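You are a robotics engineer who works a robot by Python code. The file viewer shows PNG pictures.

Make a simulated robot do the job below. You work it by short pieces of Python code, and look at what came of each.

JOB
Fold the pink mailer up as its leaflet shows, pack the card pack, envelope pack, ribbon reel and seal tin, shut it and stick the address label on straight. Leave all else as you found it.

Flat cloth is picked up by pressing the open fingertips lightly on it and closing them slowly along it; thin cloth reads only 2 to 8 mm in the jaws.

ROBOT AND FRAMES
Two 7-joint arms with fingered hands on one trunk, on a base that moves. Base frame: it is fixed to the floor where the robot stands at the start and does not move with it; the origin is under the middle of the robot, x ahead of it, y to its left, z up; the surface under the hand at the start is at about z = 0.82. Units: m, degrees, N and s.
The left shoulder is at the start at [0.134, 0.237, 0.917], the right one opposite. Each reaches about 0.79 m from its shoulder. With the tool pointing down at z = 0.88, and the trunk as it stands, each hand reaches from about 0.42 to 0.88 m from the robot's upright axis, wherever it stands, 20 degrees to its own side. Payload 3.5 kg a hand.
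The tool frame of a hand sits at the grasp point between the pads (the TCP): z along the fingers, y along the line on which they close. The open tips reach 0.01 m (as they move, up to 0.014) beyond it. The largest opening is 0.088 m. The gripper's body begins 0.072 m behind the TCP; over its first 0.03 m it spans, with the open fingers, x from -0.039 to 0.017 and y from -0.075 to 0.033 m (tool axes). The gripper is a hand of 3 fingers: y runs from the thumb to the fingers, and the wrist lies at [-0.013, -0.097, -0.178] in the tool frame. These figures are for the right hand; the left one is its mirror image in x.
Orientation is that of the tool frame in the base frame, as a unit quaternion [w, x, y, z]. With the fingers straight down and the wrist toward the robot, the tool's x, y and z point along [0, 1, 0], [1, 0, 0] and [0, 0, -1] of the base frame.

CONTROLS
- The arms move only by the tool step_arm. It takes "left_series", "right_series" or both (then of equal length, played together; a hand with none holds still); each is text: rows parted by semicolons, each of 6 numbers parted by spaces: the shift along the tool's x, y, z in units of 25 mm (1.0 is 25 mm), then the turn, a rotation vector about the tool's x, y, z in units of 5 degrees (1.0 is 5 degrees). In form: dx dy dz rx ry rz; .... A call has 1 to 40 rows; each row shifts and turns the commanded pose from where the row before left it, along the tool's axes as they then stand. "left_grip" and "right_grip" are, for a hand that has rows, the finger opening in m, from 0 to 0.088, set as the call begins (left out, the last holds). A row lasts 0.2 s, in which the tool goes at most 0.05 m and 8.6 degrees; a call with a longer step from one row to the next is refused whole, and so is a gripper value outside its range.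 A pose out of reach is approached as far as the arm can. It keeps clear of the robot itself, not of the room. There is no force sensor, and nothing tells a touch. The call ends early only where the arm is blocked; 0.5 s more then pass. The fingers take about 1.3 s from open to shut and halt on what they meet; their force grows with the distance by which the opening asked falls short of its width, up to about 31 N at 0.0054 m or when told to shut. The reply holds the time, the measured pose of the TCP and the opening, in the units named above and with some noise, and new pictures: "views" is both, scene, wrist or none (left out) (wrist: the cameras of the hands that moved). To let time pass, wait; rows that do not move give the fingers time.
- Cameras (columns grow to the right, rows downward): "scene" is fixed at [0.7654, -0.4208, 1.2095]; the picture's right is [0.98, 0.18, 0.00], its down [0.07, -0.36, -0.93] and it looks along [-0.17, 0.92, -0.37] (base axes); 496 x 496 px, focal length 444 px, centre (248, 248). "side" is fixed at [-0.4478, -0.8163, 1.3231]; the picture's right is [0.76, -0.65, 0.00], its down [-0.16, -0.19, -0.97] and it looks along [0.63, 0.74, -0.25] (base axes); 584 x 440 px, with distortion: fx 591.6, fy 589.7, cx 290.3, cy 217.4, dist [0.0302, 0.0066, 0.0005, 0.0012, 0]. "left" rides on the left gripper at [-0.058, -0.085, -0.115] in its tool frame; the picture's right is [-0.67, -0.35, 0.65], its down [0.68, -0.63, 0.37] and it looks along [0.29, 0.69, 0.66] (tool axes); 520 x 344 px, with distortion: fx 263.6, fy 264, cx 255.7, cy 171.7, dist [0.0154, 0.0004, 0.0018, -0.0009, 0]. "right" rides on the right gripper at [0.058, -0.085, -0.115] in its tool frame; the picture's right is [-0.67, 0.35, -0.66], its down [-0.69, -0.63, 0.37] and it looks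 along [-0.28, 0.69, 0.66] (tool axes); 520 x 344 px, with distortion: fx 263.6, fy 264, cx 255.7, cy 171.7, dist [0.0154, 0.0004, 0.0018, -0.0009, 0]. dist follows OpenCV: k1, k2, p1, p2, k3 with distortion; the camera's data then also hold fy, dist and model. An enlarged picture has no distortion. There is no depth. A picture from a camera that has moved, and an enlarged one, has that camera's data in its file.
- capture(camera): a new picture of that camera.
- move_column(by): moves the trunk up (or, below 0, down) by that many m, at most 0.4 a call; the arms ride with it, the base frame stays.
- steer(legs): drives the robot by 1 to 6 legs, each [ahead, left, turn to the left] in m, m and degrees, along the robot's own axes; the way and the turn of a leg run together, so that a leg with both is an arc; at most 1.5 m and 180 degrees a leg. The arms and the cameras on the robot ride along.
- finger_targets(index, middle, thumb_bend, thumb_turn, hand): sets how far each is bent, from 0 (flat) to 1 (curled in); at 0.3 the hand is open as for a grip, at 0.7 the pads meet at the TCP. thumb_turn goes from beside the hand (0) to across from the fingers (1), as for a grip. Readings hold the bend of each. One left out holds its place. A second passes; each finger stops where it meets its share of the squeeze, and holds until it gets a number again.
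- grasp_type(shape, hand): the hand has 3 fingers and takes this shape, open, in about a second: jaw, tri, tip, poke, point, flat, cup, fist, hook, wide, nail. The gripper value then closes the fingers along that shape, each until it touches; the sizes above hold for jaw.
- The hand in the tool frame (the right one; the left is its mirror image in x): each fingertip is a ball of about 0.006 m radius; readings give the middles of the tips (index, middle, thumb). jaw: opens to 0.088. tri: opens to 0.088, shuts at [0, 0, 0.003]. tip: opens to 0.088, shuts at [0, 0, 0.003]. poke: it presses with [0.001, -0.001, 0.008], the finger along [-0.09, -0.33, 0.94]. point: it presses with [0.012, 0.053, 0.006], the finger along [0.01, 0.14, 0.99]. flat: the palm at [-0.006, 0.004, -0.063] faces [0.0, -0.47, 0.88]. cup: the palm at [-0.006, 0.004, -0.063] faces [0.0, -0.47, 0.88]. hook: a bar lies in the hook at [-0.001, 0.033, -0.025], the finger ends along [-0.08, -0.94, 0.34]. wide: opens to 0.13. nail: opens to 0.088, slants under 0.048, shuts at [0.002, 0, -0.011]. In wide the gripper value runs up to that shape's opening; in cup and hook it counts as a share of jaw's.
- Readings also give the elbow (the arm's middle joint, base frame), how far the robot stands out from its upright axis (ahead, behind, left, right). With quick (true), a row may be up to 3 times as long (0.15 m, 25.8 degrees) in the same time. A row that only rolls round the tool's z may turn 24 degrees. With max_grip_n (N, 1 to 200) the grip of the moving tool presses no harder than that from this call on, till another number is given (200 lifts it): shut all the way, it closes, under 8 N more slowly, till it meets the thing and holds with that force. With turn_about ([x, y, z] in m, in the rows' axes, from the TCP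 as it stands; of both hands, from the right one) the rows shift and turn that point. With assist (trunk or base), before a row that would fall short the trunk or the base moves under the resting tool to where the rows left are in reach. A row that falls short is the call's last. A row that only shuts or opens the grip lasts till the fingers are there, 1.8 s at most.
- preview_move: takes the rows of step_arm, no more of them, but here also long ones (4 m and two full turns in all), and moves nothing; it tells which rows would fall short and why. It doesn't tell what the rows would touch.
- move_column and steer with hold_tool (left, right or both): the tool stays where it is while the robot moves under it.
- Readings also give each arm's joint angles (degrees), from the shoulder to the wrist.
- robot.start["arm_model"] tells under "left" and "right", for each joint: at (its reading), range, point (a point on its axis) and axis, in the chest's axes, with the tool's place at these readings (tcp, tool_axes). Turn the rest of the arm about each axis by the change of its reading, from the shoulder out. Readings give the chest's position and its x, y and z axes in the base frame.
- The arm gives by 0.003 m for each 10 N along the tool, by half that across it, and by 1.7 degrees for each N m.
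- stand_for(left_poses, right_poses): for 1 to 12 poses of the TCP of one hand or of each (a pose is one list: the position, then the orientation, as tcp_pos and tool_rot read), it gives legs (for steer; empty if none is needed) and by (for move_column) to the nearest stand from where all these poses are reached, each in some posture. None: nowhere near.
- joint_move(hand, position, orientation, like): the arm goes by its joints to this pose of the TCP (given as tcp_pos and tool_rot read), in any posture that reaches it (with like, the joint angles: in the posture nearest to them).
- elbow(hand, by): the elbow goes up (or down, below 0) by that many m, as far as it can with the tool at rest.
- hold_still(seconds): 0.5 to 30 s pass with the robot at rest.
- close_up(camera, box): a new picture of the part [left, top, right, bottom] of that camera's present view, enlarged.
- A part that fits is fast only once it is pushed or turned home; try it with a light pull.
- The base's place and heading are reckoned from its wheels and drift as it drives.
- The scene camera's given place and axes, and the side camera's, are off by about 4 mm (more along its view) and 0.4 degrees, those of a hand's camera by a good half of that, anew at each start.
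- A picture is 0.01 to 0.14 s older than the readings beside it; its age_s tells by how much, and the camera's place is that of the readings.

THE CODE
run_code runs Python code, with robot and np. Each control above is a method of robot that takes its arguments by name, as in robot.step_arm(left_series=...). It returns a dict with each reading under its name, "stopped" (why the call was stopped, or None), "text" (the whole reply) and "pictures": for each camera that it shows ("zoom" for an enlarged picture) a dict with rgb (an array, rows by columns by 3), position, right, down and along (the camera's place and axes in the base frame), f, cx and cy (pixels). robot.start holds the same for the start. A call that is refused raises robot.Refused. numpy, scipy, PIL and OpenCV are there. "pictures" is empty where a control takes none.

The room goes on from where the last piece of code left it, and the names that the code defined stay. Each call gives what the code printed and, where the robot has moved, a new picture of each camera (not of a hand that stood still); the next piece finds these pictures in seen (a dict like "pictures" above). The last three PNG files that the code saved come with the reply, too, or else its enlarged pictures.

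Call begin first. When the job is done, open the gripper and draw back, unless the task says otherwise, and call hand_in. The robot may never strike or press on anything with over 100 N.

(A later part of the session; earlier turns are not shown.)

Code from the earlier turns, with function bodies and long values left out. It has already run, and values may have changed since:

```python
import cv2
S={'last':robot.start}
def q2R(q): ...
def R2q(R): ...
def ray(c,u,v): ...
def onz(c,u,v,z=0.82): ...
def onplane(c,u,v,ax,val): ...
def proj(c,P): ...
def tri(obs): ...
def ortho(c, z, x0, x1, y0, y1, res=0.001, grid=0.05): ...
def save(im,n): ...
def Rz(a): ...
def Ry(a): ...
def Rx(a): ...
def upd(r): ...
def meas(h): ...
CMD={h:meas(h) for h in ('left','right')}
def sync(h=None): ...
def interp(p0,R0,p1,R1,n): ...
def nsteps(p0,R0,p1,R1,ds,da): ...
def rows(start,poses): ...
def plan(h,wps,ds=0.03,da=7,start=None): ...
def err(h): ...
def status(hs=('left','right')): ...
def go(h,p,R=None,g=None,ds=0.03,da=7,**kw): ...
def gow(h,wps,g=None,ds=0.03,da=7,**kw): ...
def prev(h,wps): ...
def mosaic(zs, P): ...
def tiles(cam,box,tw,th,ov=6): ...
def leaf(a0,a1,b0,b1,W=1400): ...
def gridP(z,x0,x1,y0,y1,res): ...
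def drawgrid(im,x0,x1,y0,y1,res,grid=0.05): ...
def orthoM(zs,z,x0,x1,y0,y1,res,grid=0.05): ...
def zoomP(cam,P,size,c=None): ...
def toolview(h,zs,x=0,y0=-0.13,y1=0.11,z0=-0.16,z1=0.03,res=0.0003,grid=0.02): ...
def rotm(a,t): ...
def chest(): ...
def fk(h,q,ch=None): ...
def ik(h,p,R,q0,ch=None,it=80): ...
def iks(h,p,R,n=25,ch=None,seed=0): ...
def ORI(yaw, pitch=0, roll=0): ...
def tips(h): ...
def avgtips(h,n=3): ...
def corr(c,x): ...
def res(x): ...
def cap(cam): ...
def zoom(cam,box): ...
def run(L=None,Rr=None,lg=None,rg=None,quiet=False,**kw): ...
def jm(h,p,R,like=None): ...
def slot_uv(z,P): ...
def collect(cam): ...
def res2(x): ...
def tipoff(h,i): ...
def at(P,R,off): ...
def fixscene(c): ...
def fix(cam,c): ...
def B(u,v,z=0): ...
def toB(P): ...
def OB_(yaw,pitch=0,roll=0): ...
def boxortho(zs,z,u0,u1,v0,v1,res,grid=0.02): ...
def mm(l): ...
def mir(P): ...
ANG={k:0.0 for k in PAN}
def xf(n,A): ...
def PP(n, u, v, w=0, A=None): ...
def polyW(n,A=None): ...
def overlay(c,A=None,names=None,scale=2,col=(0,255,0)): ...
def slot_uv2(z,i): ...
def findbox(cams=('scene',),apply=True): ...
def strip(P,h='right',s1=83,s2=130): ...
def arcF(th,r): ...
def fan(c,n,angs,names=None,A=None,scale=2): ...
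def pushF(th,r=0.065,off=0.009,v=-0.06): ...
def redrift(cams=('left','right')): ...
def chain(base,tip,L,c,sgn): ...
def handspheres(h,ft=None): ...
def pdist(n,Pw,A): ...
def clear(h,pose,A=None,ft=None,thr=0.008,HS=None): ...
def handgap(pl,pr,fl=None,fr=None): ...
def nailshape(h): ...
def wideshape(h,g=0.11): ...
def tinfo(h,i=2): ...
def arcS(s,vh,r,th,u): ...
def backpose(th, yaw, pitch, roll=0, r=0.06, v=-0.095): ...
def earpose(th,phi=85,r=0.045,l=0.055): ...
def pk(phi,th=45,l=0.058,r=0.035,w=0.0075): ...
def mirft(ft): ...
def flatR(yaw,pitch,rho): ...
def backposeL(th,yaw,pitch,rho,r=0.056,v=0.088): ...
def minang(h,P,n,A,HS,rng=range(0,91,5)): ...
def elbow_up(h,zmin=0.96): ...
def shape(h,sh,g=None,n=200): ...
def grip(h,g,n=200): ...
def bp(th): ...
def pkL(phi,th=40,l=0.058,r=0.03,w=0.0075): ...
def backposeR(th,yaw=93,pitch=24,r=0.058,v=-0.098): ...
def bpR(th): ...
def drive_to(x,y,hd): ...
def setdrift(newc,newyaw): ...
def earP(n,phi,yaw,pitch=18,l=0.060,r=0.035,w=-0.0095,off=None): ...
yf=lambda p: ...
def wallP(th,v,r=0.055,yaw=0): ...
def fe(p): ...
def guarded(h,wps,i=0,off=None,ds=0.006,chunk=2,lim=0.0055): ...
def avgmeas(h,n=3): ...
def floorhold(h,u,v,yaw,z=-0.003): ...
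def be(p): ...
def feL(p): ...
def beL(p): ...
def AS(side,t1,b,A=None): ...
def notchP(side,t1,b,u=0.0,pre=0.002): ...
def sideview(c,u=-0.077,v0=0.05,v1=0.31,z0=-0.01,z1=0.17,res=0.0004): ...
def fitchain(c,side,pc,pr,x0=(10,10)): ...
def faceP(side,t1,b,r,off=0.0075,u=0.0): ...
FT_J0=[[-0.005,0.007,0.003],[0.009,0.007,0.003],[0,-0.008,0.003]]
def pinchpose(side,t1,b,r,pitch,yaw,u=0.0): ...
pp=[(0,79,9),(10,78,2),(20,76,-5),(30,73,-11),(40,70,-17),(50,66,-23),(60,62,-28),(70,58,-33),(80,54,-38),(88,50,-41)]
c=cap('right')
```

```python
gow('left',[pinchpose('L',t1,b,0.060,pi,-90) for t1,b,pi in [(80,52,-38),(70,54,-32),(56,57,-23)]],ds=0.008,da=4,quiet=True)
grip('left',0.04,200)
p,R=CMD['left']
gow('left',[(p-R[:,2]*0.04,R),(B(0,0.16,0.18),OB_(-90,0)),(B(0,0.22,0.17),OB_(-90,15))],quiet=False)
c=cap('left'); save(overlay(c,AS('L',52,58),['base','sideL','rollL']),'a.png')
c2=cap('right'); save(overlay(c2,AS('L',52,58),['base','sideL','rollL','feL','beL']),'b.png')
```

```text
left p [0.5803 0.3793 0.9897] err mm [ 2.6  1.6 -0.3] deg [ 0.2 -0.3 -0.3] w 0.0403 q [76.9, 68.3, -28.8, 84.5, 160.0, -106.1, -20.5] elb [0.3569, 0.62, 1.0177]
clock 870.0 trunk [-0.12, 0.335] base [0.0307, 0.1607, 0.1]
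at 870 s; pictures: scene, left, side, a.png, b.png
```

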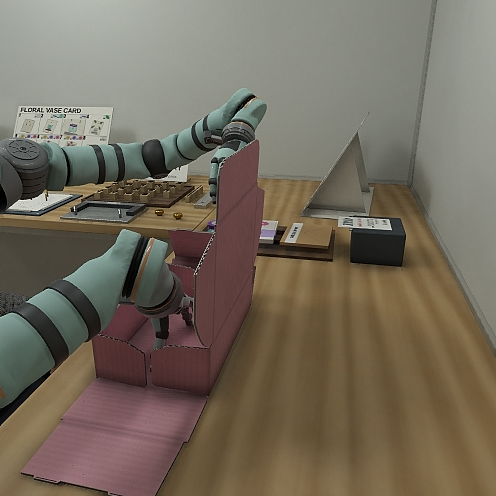

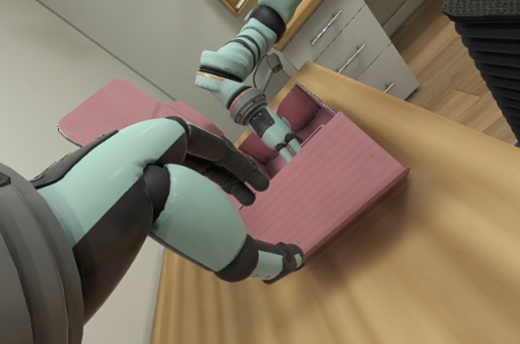

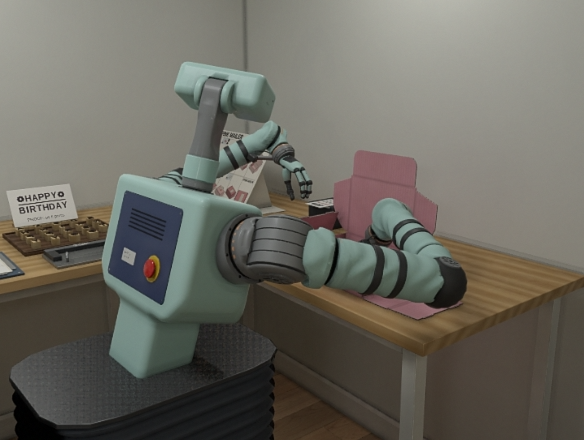

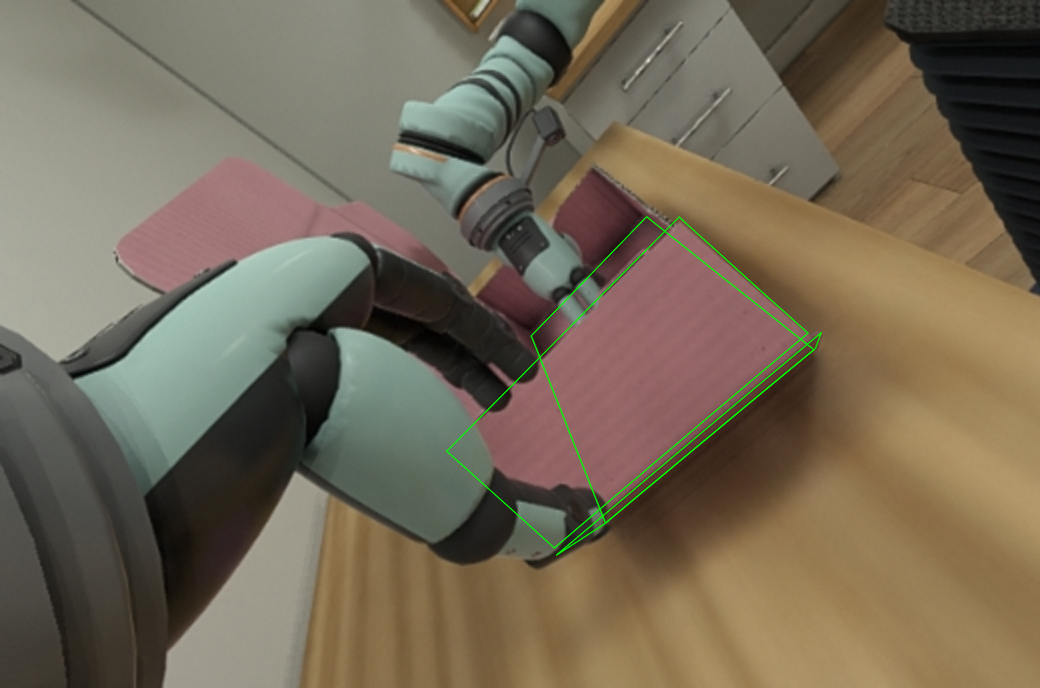

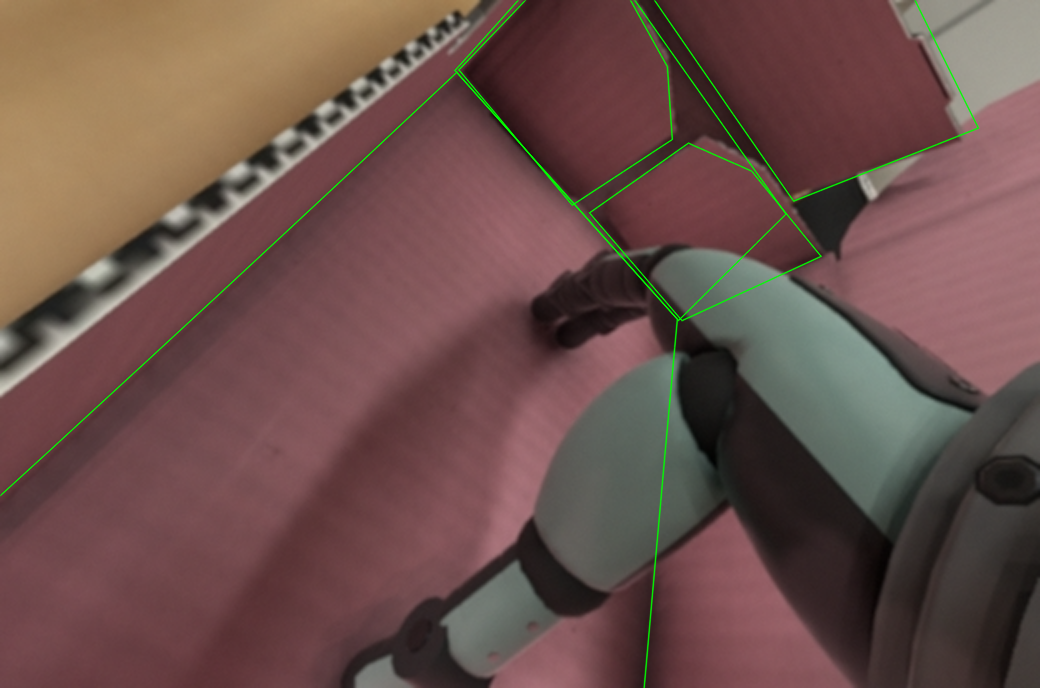

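```python
ANG.update(AS('L',52,60))
def ftj(h,g):
    s=-1 if h=='left' else 1; y=g/2+0.006
    return [[s*0.005,y,0.0025],[-s*0.009,y,0.0027],[0,-y,0.0016]]
def TF(side,T,F,u=0.0,dyaw=0):
    # T thumb centre (|v|,z), F finger centre (|v|,z) -> pose, opening
    s=1 if side=='L' else -1
    T=np.array(T);F=np.array(F); d=F-T; pitch=np.degrees(np.arctan2(d[1],-d[0])); g=np.linalg.norm(d)-0.012
    M=(T+F)/2; R=OB_(-90*s+dyaw,pitch)
    return at(B(u,s*M[0],M[1]),R,np.array([0,0,0.002])),g,pitch
def Fp(side,t1,b,r,off=0.0075):
    p=toB(faceP(side,t1,b,r,off)); return np.array([abs(p[1]),p[2]])
def rollpath(side):
    out=[]
    for t1,b,pi in [(52,52,36),(52,60,36),(61,65,36),(70,70,36),(80,80,34)]:
        F=Fp(side,t1,b,0.048); T=F+0.067*np.array([np.cos(np.radians(pi)),-np.sin(np.radians(pi))]); out.append((t1,b,T,F))
    for b,zT in [(80,0.062),(90,0.060),(100,0.058),(110,0.055),(120,0.051),(130,0.047),(140,0.043),(150,0.039),(158,0.035),(166,0.032),(173,0.030),(180,0.029)]:
        out.append((89,b,np.array([0.1285,zT]),Fp(side,89.5,b,0.048)))
    return out
RP=rollpath('L'); W=[]
for t1,b,T,F in RP:
    ps,g,pi=TF('L',T,F); W.append(ps)
    print(t1,b,np.round(T*1000),np.round(F*1000),'g',round(g*1000),'pitch',round(pi),clear('left',ps,AS('L',t1,b),ftj('left',g),thr=0.005),handgap(ps,meas('right'),ftj('left',g)),clear('right',meas('right'),AS('L',t1,b),thr=0.012)[1:])
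r=prev('left',W)
print([ (j['range']) for j in robot.start['arm_model']['left']['joints']] if 'joints' in robot.start['arm_model']['left'] else robot.start['arm_model']['left'])
```

```text
52 52 [218.  78.] [164. 118.] g 55 pitch 36 ['rollL-middle2 -2o'] (134, 'middle2', 'middle0') ['table-thumb2 -1']
52 60 [211.  77.] [157. 117.] g 55 pitch 36 ['rollL-middle2 -2o'] (128, 'middle2', 'middle0') ['table-thumb2 -1']
61 65 [189.  80.] [135. 119.] g 55 pitch 36 ['rollL-middle2 -2o'] (110, 'middle2', 'middle0') ['table-thumb2 -1']
70 70 [167.  78.] [113. 117.] g 55 pitch 36 ['rollL-middle2 -2o'] (92, 'middle2', 'middle0') ['table-thumb2 -1']
80 80 [143.  70.] [ 88. 107.] g 55 pitch 34 ['sideL-thumb2 2o', 'stripL-thumb2 5o', 'rollL-middle2 -2o'] (67, 'middle2', 'middle0') ['table-thumb2 -1']
89 80 [128.  62.] [ 71. 100.] g 57 pitch 34 ['feL-thumb2 3o', 'beL-thumb2 1o', 'sideL-thumb2 -2o', 'rollL-middle2 -3o'] (51, 'middle2', 'middle0') ['table-thumb2 -1']
89 90 [128.  60.] [69. 92.] g 56 pitch 28 ['feL-thumb2 1o', 'beL-thumb2 1o', 'sideL-thumb2 -2o', 'rollL-middle2 -3o'] (43, 'middle2', 'middle0') ['table-thumb2 -1']
89 100 [128.  58.] [68. 83.] g 54 pitch 22 ['feL-thumb2 1o', 'beL-thumb2 1o', 'sideL-thumb2 -2o', 'rollL-middle2 -3o'] (35, 'middle2', 'middle0') ['table-thumb2 -1']
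89 110 [128.  55.] [68. 74.] g 51 pitch 17 ['feL-thumb2 -0o', 'beL-thumb2 1o', 'sideL-thumb2 -2o', 'rollL-middle2 -3o'] (30, 'middle2', 'middle0') ['rollL-middle0 10i', 'table-thumb2 -1']
89 120 [128.  51.] [70. 65.] g 48 pitch 14 ['feL-thumb2 -0o', 'beL-thumb2 1o', 'sideL-thumb2 -2o', 'rollL-middle2 -2o'] (27, 'middle2', 'middle0') ['rollL-middle0 9o', 'table-thumb2 -1']
89 130 [128.  47.] [73. 57.] g 44 pitch 11 ['feL-thumb2 -0o', 'beL-thumb2 1o', 'sideL-thumb2 -2o', 'rollL-middle2 -2o'] (23, 'middle1', 'middle0') ['table-thumb2 -1']
89 140 [128.  43.] [78. 50.] g 39 pitch 8 ['feL-thumb2 -0o', 'beL-thumb2 1o', 'sideL-thumb2 -1o', 'rollL-middle2 -2o'] (23, 'middle1', 'middle0') ['table-thumb2 -1']
89 150 [128.  39.] [84. 44.] g 33 pitch 6 ['feL-thumb2 -0o', 'beL-thumb2 1o', 'sideL-thumb2 -1o', 'rollL-middle2 -2o'] (25, 'middle1', 'middle0') ['table-thumb2 -1']
89 158 [128.  35.] [89. 39.] g 27 pitch 6 ['feL-thumb2 -0o', 'beL-thumb2 1o', 'sideL-thumb2 -1o', 'rollL-middle2 -2o'] (29, 'middle1', 'middle0') ['table-thumb2 -1']
89 166 [128.  32.] [95. 36.] g 21 pitch 6 ['feL-thumb2 -0o', 'beL-thumb2 1o', 'sideL-thumb2 -1o', 'rollL-middle2 -2o'] (32, 'middle1', 'middle0') ['table-thumb2 -1']
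89 173 [128.  30.] [101.  33.] g 16 pitch 7 ['feL-thumb2 0o', 'beL-thumb2 1o', 'sideL-thumb2 -1o', 'rollL-middle2 -2o'] (36, 'middle0', 'middle0') ['table-thumb2 -1']
89 180 [128.  29.] [107.  32.] g 10 pitch 7 ['feL-thumb2 0o', 'beL-thumb2 1o', 'sideL-thumb2 -1o', 'rollL-index2 -2o'] (40, 'middle0', 'middle0') ['table-thumb2 -1']
every row is in reach
left fingertips at the last pose, as now bent (base frame): [[0.569, 0.252, 0.851], [0.583, 0.251, 0.851], [0.576, 0.304, 0.846]]
{'at': [-66.32, 59.96, 130.61, 119.55, 158.57, -101.34, 37.46], 'range': [[-66.0, 170.0], [-23.0, 147.0], [-147.0, 147.0], [2.0, 144.0], [-164.0, 164.0], [-164.0, 164.0], [-172.0, 172.0]], 'point': [[0.0362, 0.1717, 0.0002], [0.0179, 0.2355, 0.0116], [-0.0429, 0.302, 0.0042], [-0.1786, 0.4655, 0.0138], [-0.1458, 0.4784, 0.103], [-0.0463, 0.4576, 0.2687], [0.0036, 0.4576, 0.2454]], 'axis': [[0.0017, -0.955, -0.2968], [0.4046, 0.2721, -0.8731], [0.6725, -0.7355, 0.0824], [0.7105, 0.6104, -0.35], [-0.5118, 0.107, -0.8524], [-0.676, -0.6868, -0.2671], [-0.906, -0.0012, 0.4234]], 'slides': [False, False, False, False, False, False, False], 'tcp': [0.1227, 0.4452, 0.157], 'tool_axes': [[-0.0002, 1.0, 0.0024], [0.8833, -0.001, 0.4688], [0.4688, 0.0022, -0.8833]]}
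at 870 s; pictures: scene, side
```

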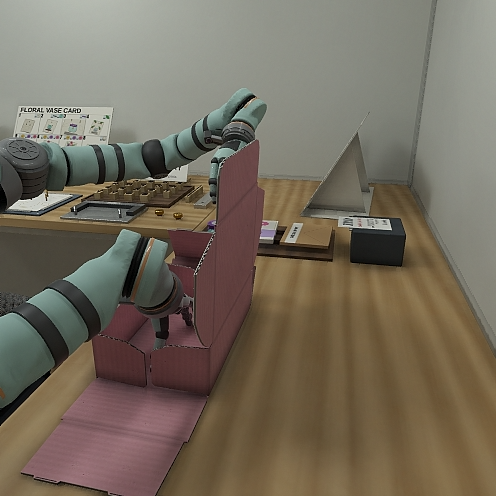

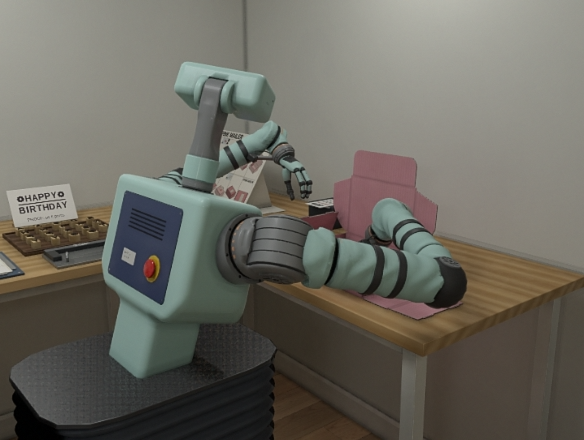

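```python
GS=[TF('L',T,F)[1] for _,_,T,F in RP]
p0=W[0]
gow('left',[(p0[0]+[0,0.02,0.04],p0[1]),p0],g=0.055,quiet=False,max_grip_n=200)
ok=gow('left',W[1:7],ds=0.006,da=3)
c=cap('left'); save(overlay(c,AS('L',89,90),['base','sideL','rollL','front']),'a.png')
c2=cap('right'); save(overlay(c2,AS('L',89,90),['base','sideL','rollL','feL','beL']),'b.png')
print(toB(tips('left'))*1000)
```

```text
left p [0.5778 0.3517 0.9182] err mm [ 1.5  1.7 -1.3] deg [ 0.1 -0.1  0.1] w 0.0528 q [55.3, 53.4, -10.8, 85.5, 155.8, -98.9, -31.5] elb [0.3372, 0.601, 0.9063]
clock 871.3 trunk [-0.12, 0.335] base [0.0307, 0.1607, 0.1]
left p [0.5744 0.2591 0.8971] err mm [ 2.8  1.8 -0.5] deg [-0.2 -0.4 -0.1] w 0.0557 q [60.9, 46.6, -20.0, 93.1, 137.6, -88.7, -25.1] elb [0.3659, 0.5608, 0.8968]
clock 875.8 trunk [-0.12, 0.335] base [0.0307, 0.1607, 0.1]
[[ -2.4688  72.7799  89.1031]
 [ 11.3253  71.0368  89.7767]
 [  3.387  128.6089  59.1056]]
at 876 s; pictures: scene, left, side, a.png, b.png
```

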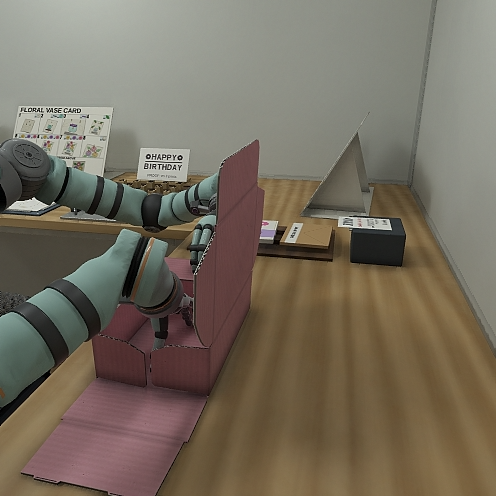

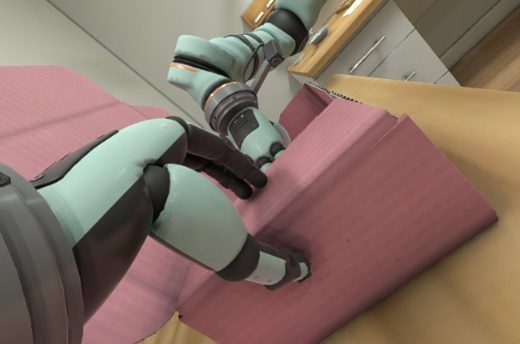

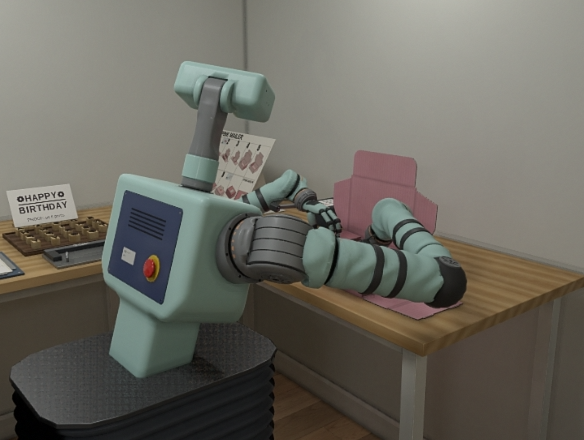

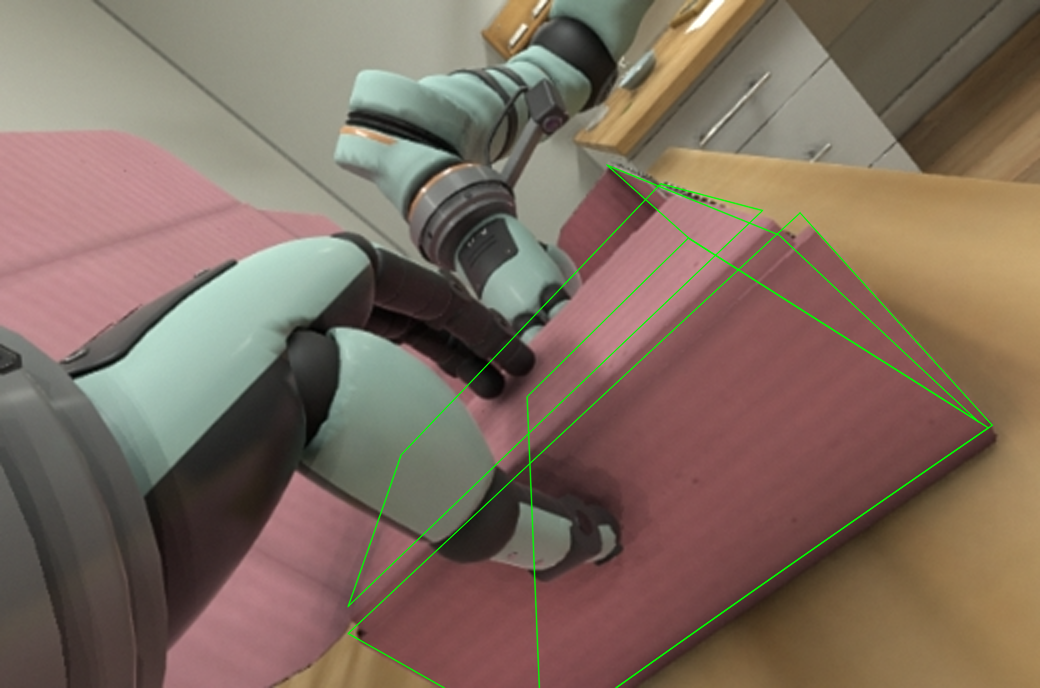

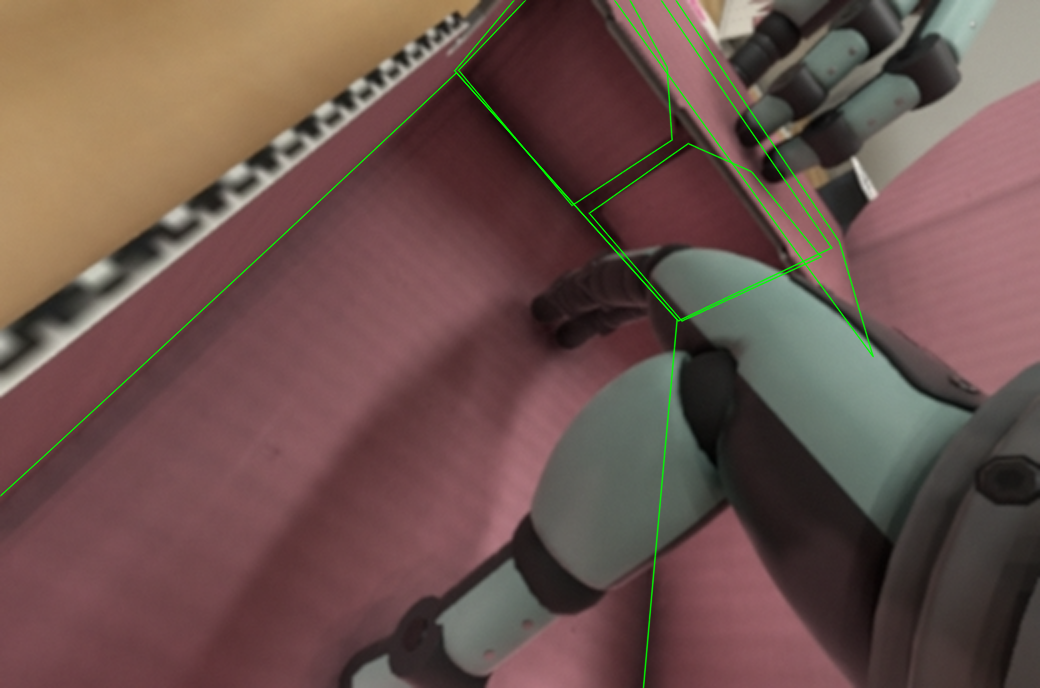

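```python
def rollstep(h,i,n=200):
    ok=gow(h,[W[i]],ds=0.005,da=3,quiet=True)
    if ok and abs(GS[i]-S['last'][h+'_width'])>0.0035: grip(h,GS[i],n)
    t=toB(tips(h))*1000; print(RP[i][1],'F',np.round(t[:2,1:].mean(0),1),'want',np.round(RP[i][3]*1000,1),'T',np.round(t[2,1:],1),'want',RP[i][2]*1000,'err',np.round(err(h)[0]*1000,1))
    return ok
for i in (7,8,9,10):
    if not rollstep('left',i): break
c=cap('left'); save(overlay(c,AS('L',89,130),['base','sideL','rollL','front']),'a.png')
c2=cap('right'); save(overlay(c2,AS('L',89,130),['base','sideL','rollL','feL','beL']),'b.png')
```

```text
100 F [68.5 79.8] want [67.5 82.9] T [131.8  55.4] want [128.5  58. ] err [ 2.5  0.8 -1.7]
110 F [69.7 72.3] want [68. 74.] T [134.1  53.4] want [128.5  55. ] err [ 2.8  2.5 -0.6]
120 F [72.9 62.8] want [70.  65.4] T [131.5  48.1] want [128.5  51. ] err [ 2.6  2.6 -1.8]
130 F [77.  54.2] want [73.4 57.3] T [127.1  44.9] want [128.5  47. ] err [ 3.   1.1 -1.7]
at 883 s; pictures: scene, left, side, a.png, b.png
```

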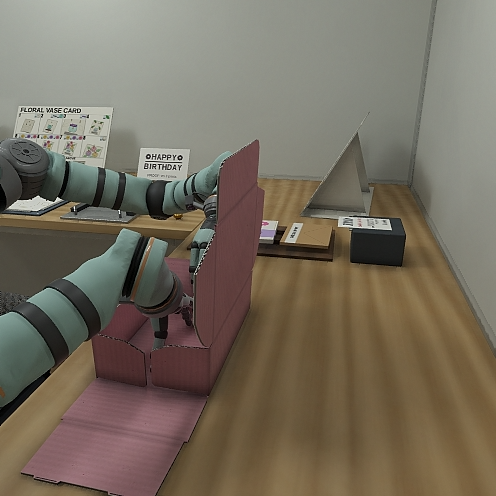

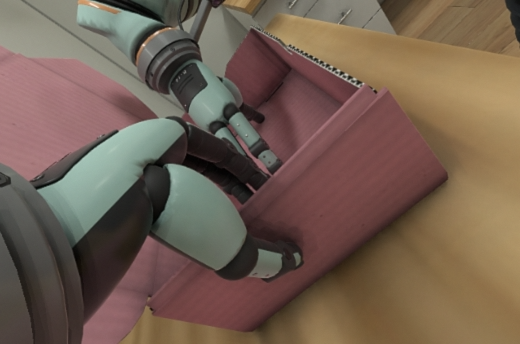

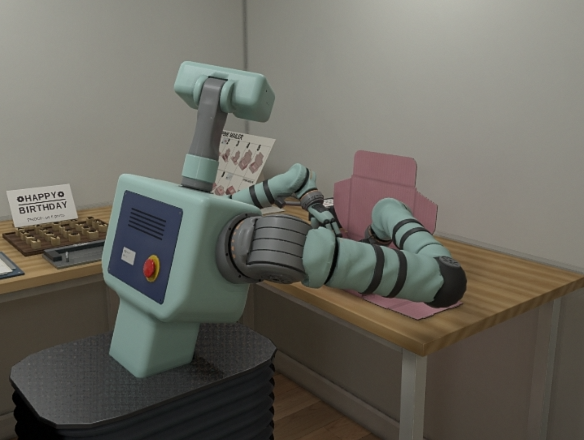

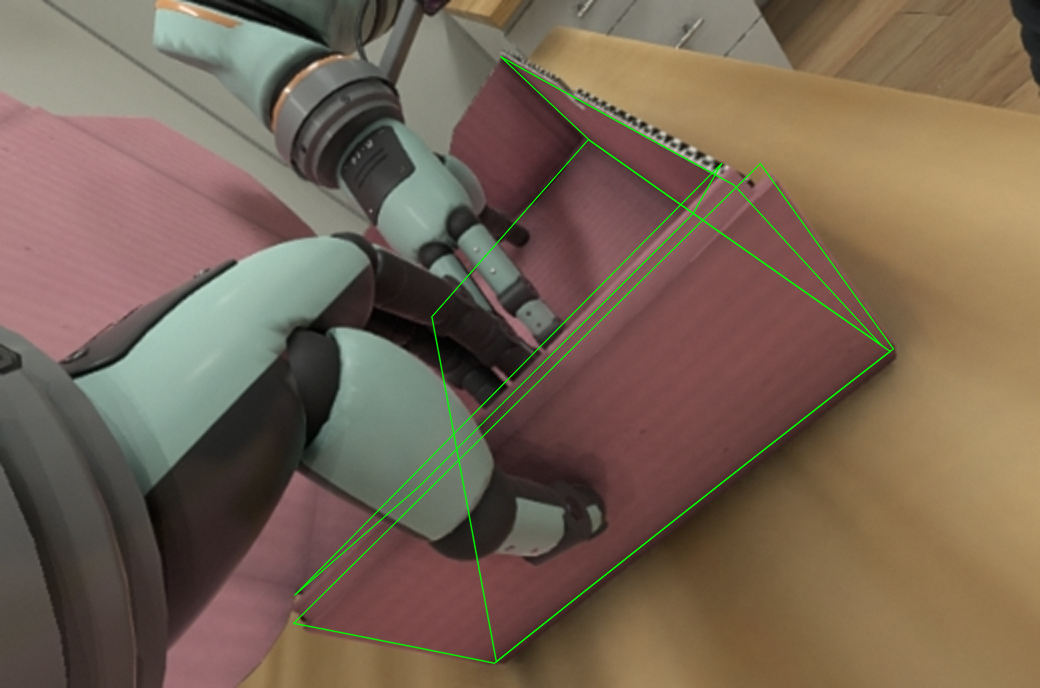

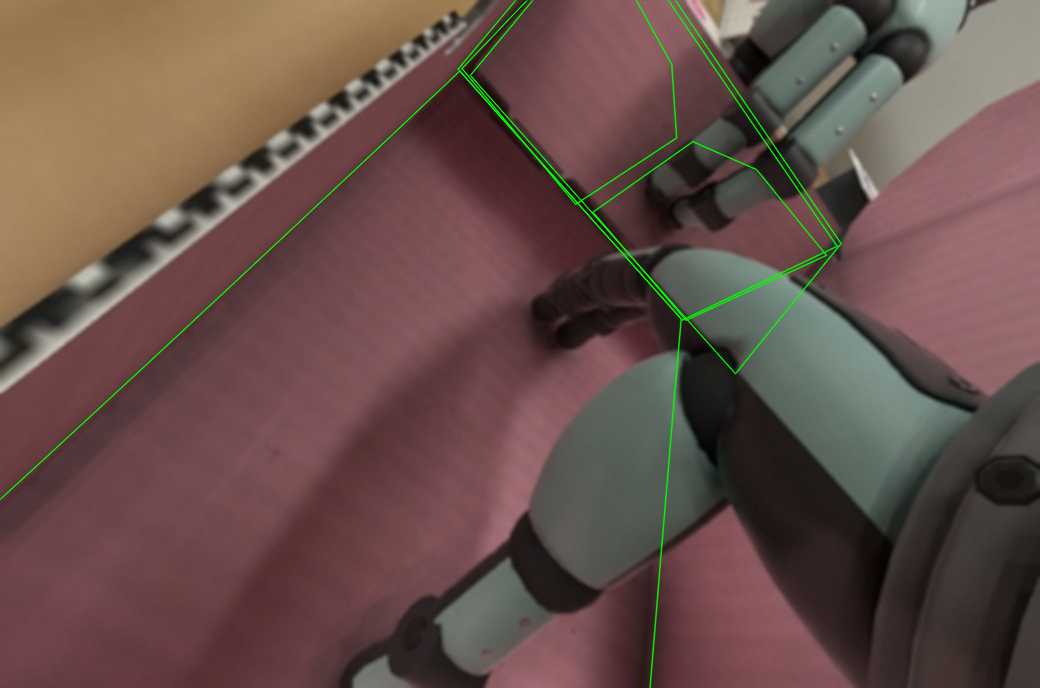

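```python
for i in range(11,17):
    if not rollstep('left',i): break
c2=cap('right'); z=zoomP('right',B(-0.03,0.113,0.003),150,c2); save(z['rgb'],'a.png')
grip('left',0.0,15); print(S['last']['left_width'],np.round(toB(tips('left'))*1000,1)); status(['left'])
c2=cap('right'); z=zoomP('right',B(-0.03,0.113,0.003),150,c2); save(z['rgb'],'b.png')
save(overlay(c2,AS('L',90,180),['base','rollL']),'c.png')
```

```text
140 F [79.5 48.6] want [78.2 50. ] T [130.6  41.5] want [128.5  43. ] err [ 2.4  2.  -0.6]
150 F [84.7 40.7] want [84.1 43.5] T [128.7  37.2] want [128.5  39. ] err [ 2.6  2.1 -2.2]
158 F [91.5 38.6] want [89.5 39.2] T [128.8  35.1] want [128.5  35. ] err [3.1 2.2 0.3]
166 F [100.2  31.5] want [95.4 35.7] T [126.5  30.1] want [128.5  32. ] err [ 3.9  2.7 -4. ]
173 F [105.8  30.2] want [101.   33.3] T [127.1  29.6] want [128.5  30. ] err [ 3.1  3.4 -2.8]
180 F [108.9  29. ] want [106.7  31.6] T [125.9  28.6] want [128.5  29. ] err [ 2.   1.5 -2.9]
0.0116 [[ -1.4 108.8  29.1]
 [ 11.7 107.5  29.9]
 [  3.1 126.4  28.3]]
left p [0.576  0.2774 0.8507] err mm [ 3.5  1.7 -1.6] deg [-0.  -0.5 -0.1] w 0.0116 q [67.3, 50.5, -31.5, 94.6, 128.5, -94.7, -16.8] elb [0.3803, 0.5664, 0.9277]
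clock 892.1 trunk [-0.12, 0.335] base [0.0307, 0.1608, 0.1]
at 892 s; pictures: scene, left, side, a.png, b.png, c.png
```

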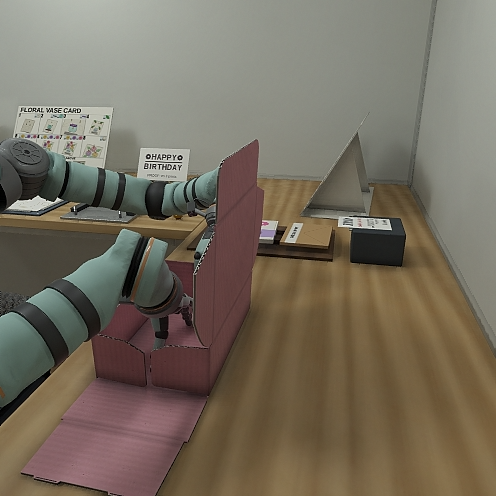

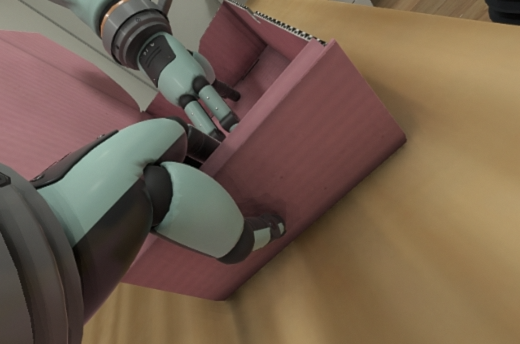

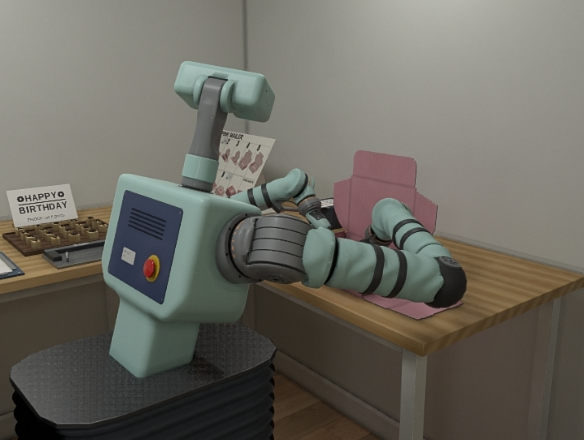

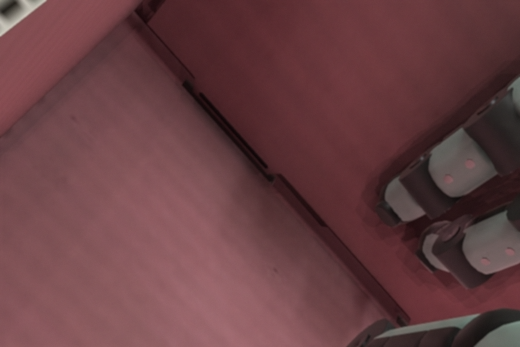

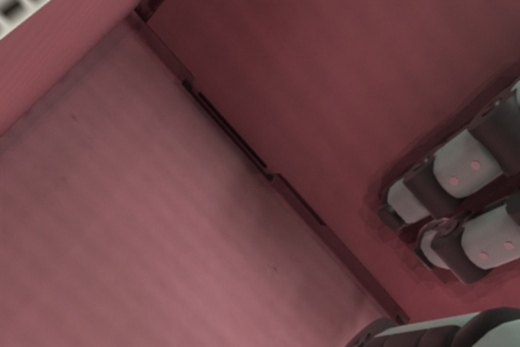

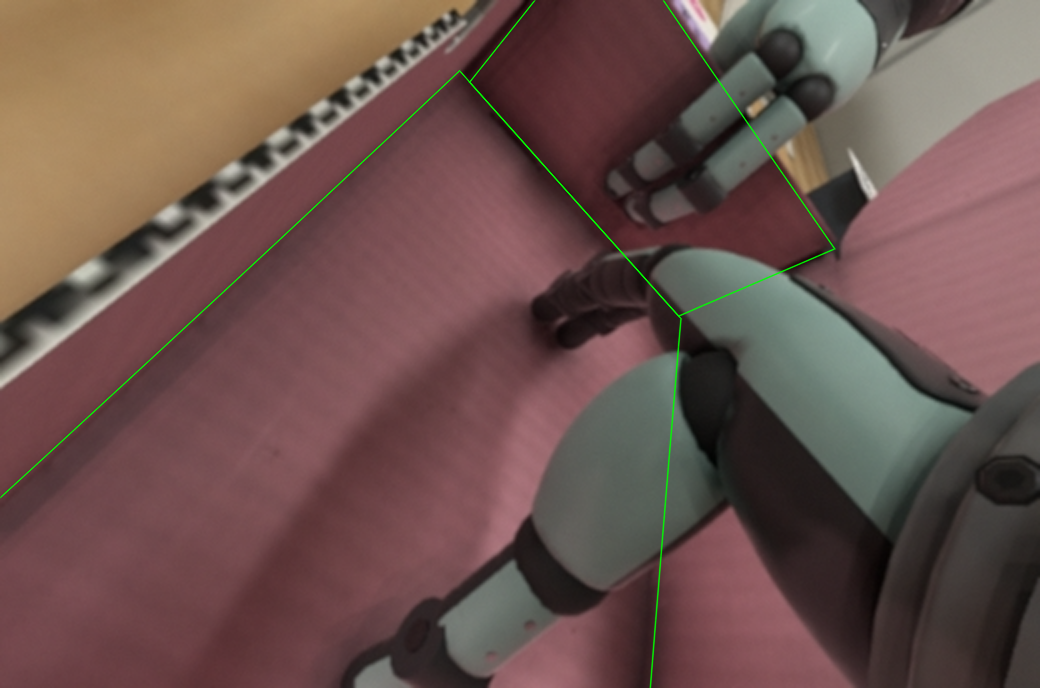

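```python
grip('left',0.0,200); upd(robot.hold_still(seconds=0.6)); print(S['last']['left_width'],np.round(toB(tips('left'))*1000,1))
grip('left',0.03,200); upd(robot.hold_still(seconds=1.0)); print(S['last']['left_width'],np.round(toB(tips('left'))*1000,1))
c2=cap('right'); z=zoomP('right',B(-0.03,0.113,0.003),150,c2); save(z['rgb'],'b.png')
save(overlay(c2,AS('L',90,180),['base','rollL']),'c.png')
c=cap('left'); save(overlay(c,AS('L',90,180),['base','sideL','front']),'a.png')
```

```text
0.0093 [[ -1.8 111.   30. ]
 [ 12.6 110.5  29.4]
 [  2.  126.8  29.7]]
0.0315 [[ -3.1  98.   30. ]
 [ 10.9  98.4  30.3]
 [  3.5 141.5  26.5]]
at 896 s; pictures: scene, left, side, b.png, c.png, a.png
```

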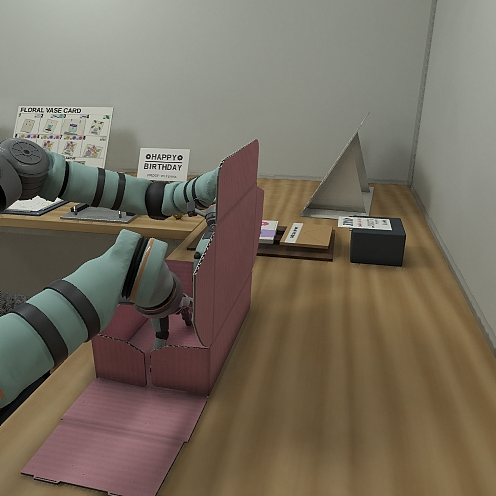

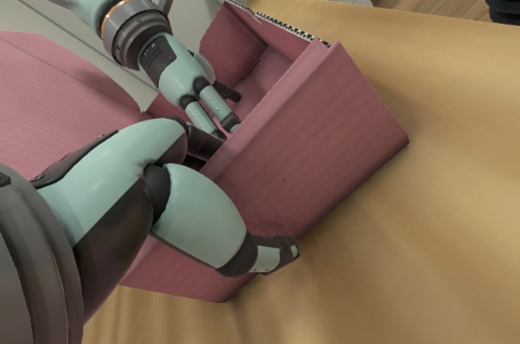

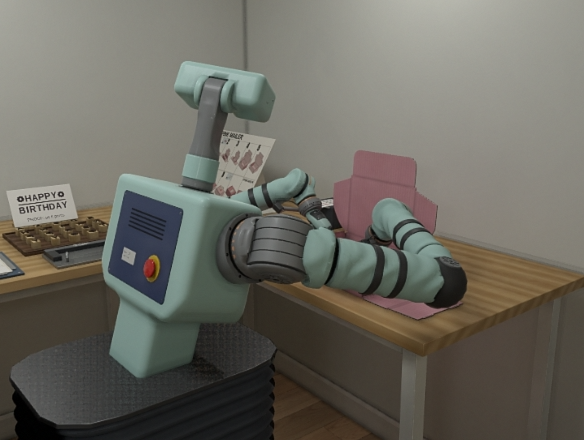

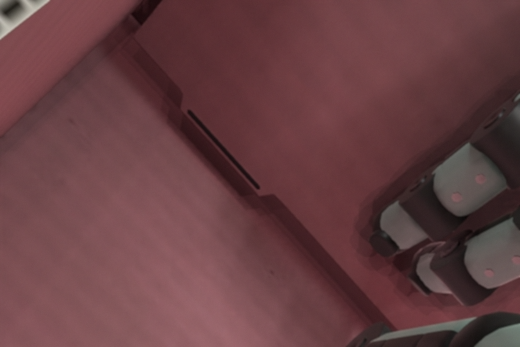

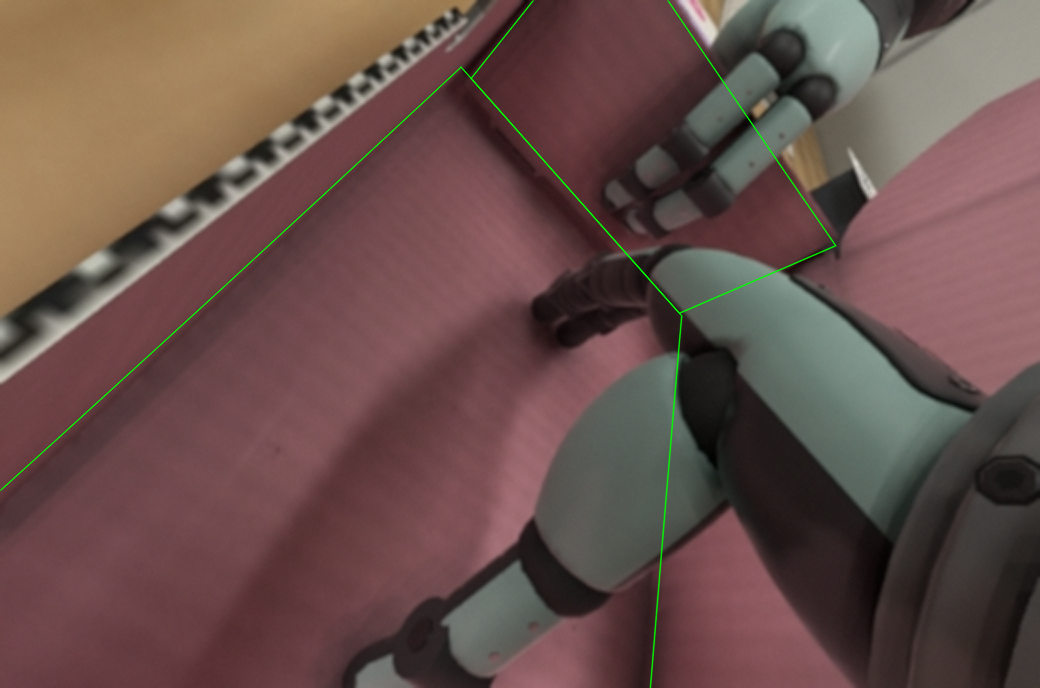

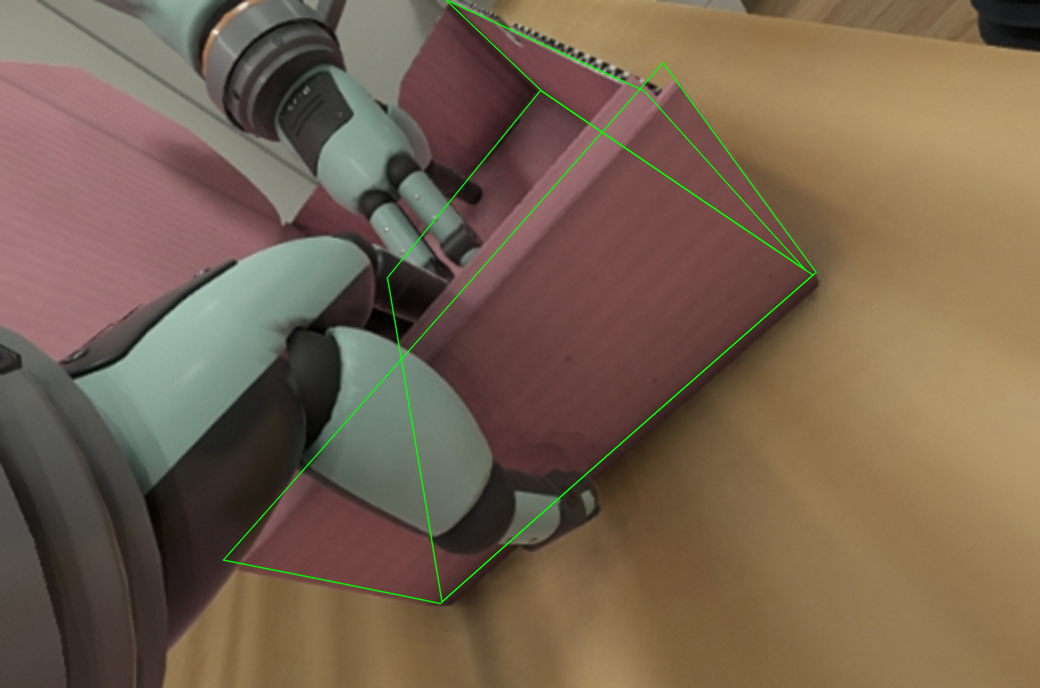

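```python
ps,g,pi=TF('L',(0.1255,0.029),(0.1035,0.029),u=-0.003)
gow('left',[ps],ds=0.003,quiet=True)
grip('left',0.0,200); upd(robot.hold_still(seconds=0.6)); print(S['last']['left_width'],np.round(toB(tips('left'))*1000,1)); status()
c2=cap('right'); z=zoomP('right',B(-0.045,0.113,0.003),87,c2); save(cv2.resize(np.clip(z['rgb']*2.0,0,255).astype(np.uint8),None,fx=2,fy=2),'b.png')
c=cap('left'); save(overlay(c,AS('L',90,180),['base','sideL','front']),'a.png')
```

```text
0.0139 [[ -2.2 109.6  26.1]
 [ 10.  108.1  27.2]
 [  0.6 124.9  27.9]]
left p [0.5726 0.2771 0.8473] err mm [ 3.3  4.6 -3.7] deg [ 0.1 -0.3 -0.1] w 0.0139 q [71.2, 50.9, -36.1, 95.8, 126.4, -97.5, -11.4] elb [0.3882, 0.5623, 0.9414]
right p [0.5626 0.1333 0.8238] err mm [2.4 0.  6.8] deg [ 1.3 -0.7 -0.2] w 0.1096 q [76.8, 46.6, -49.6, 100.7, 108.4, -77.3, 2.6] elb [0.4094, -0.2065, 0.9465]
clock 899.4 trunk [-0.12, 0.335] base [0.0307, 0.1608, 0.1]
at 899 s; pictures: scene, left, side, b.png, a.png
```

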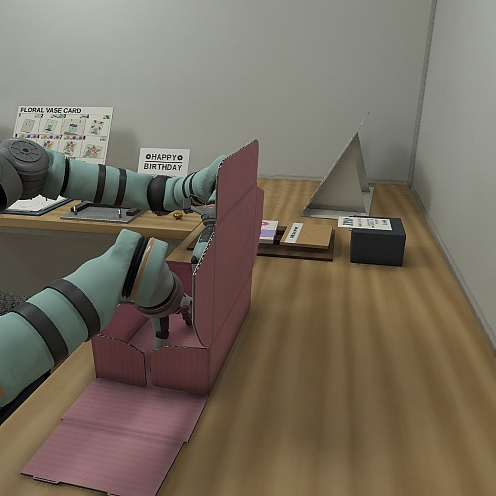

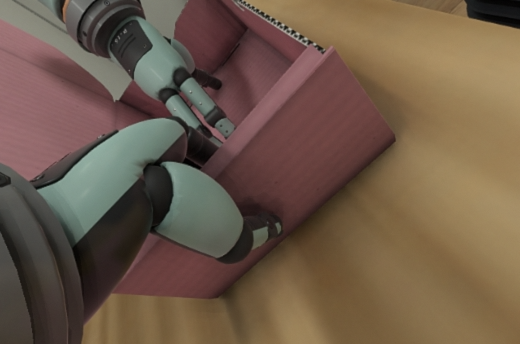

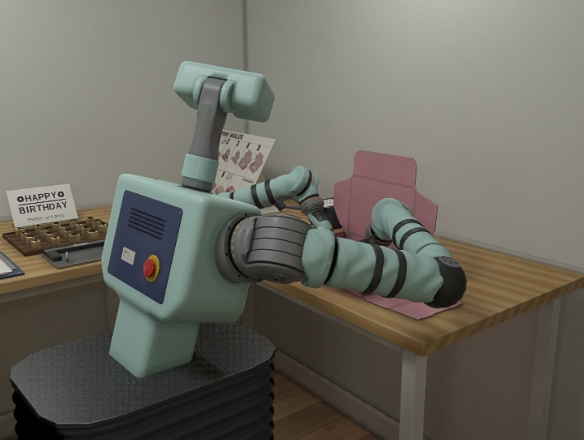

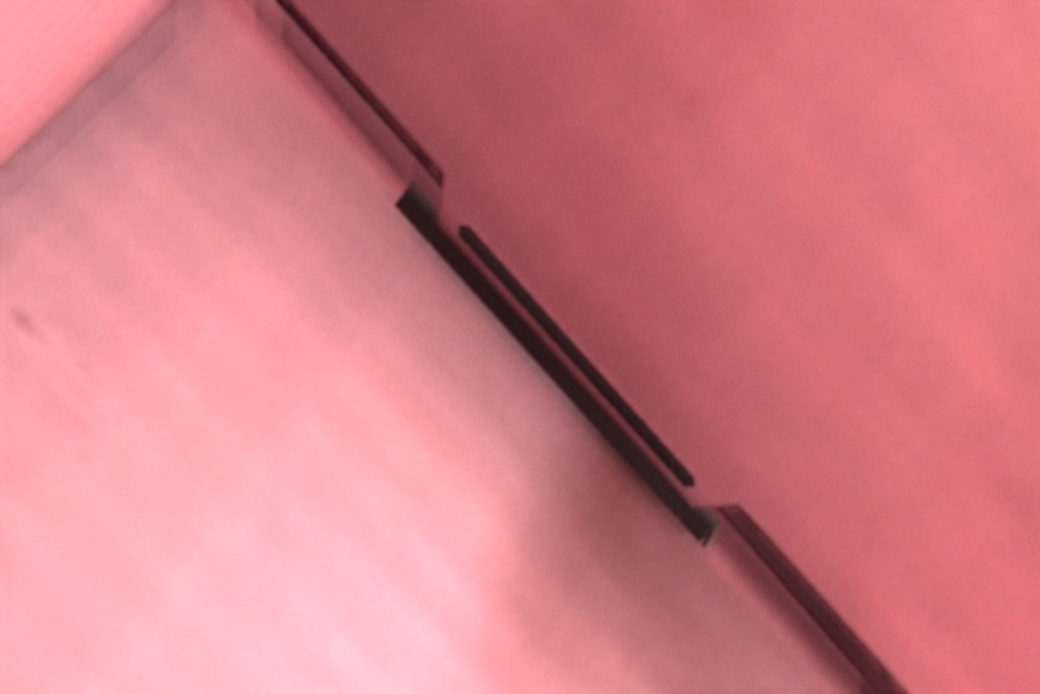

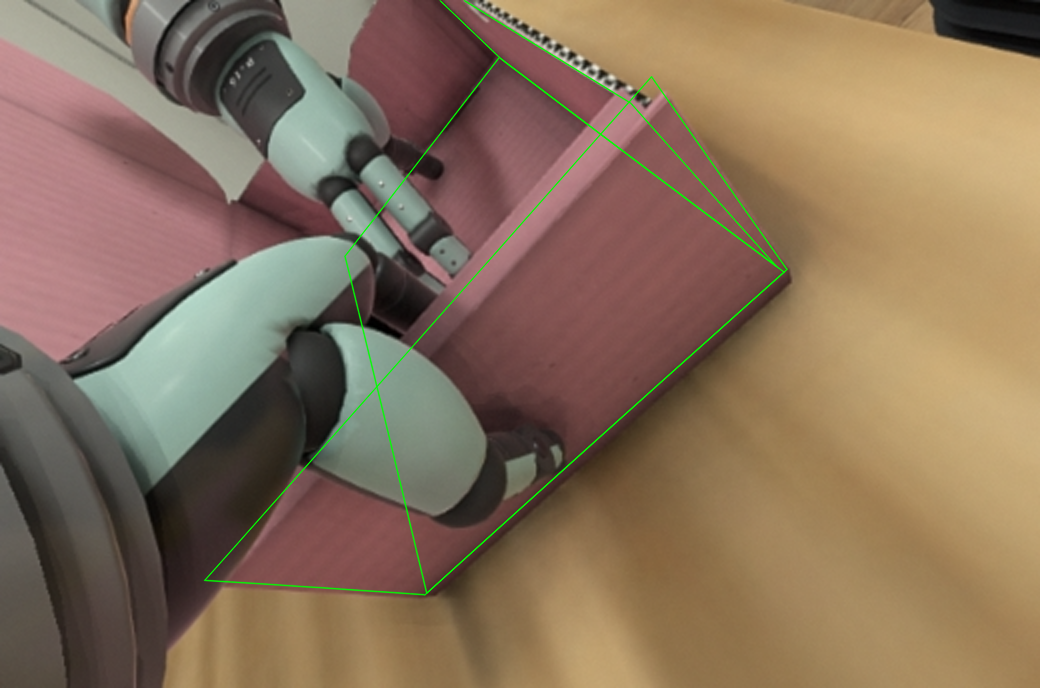

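```python
grip('left',0.03,200); upd(robot.hold_still(seconds=1.0)); print(S['last']['left_width'],np.round(toB(tips('left'))*1000,1))
c2=cap('right'); z=zoomP('right',B(-0.045,0.113,0.003),87,c2); save(cv2.resize(np.clip(z['rgb']*2.0,0,255).astype(np.uint8),None,fx=2,fy=2),'b.png')
save(overlay(c2,AS('L',90,180),['base','rollL']),'c.png')
```

```text
0.0316 [[ -3.1  95.1  27.5]
 [  9.5  95.7  27.5]
 [  0.9 138.3  27.8]]
at 902 s; pictures: scene, left, side, b.png, c.png
```

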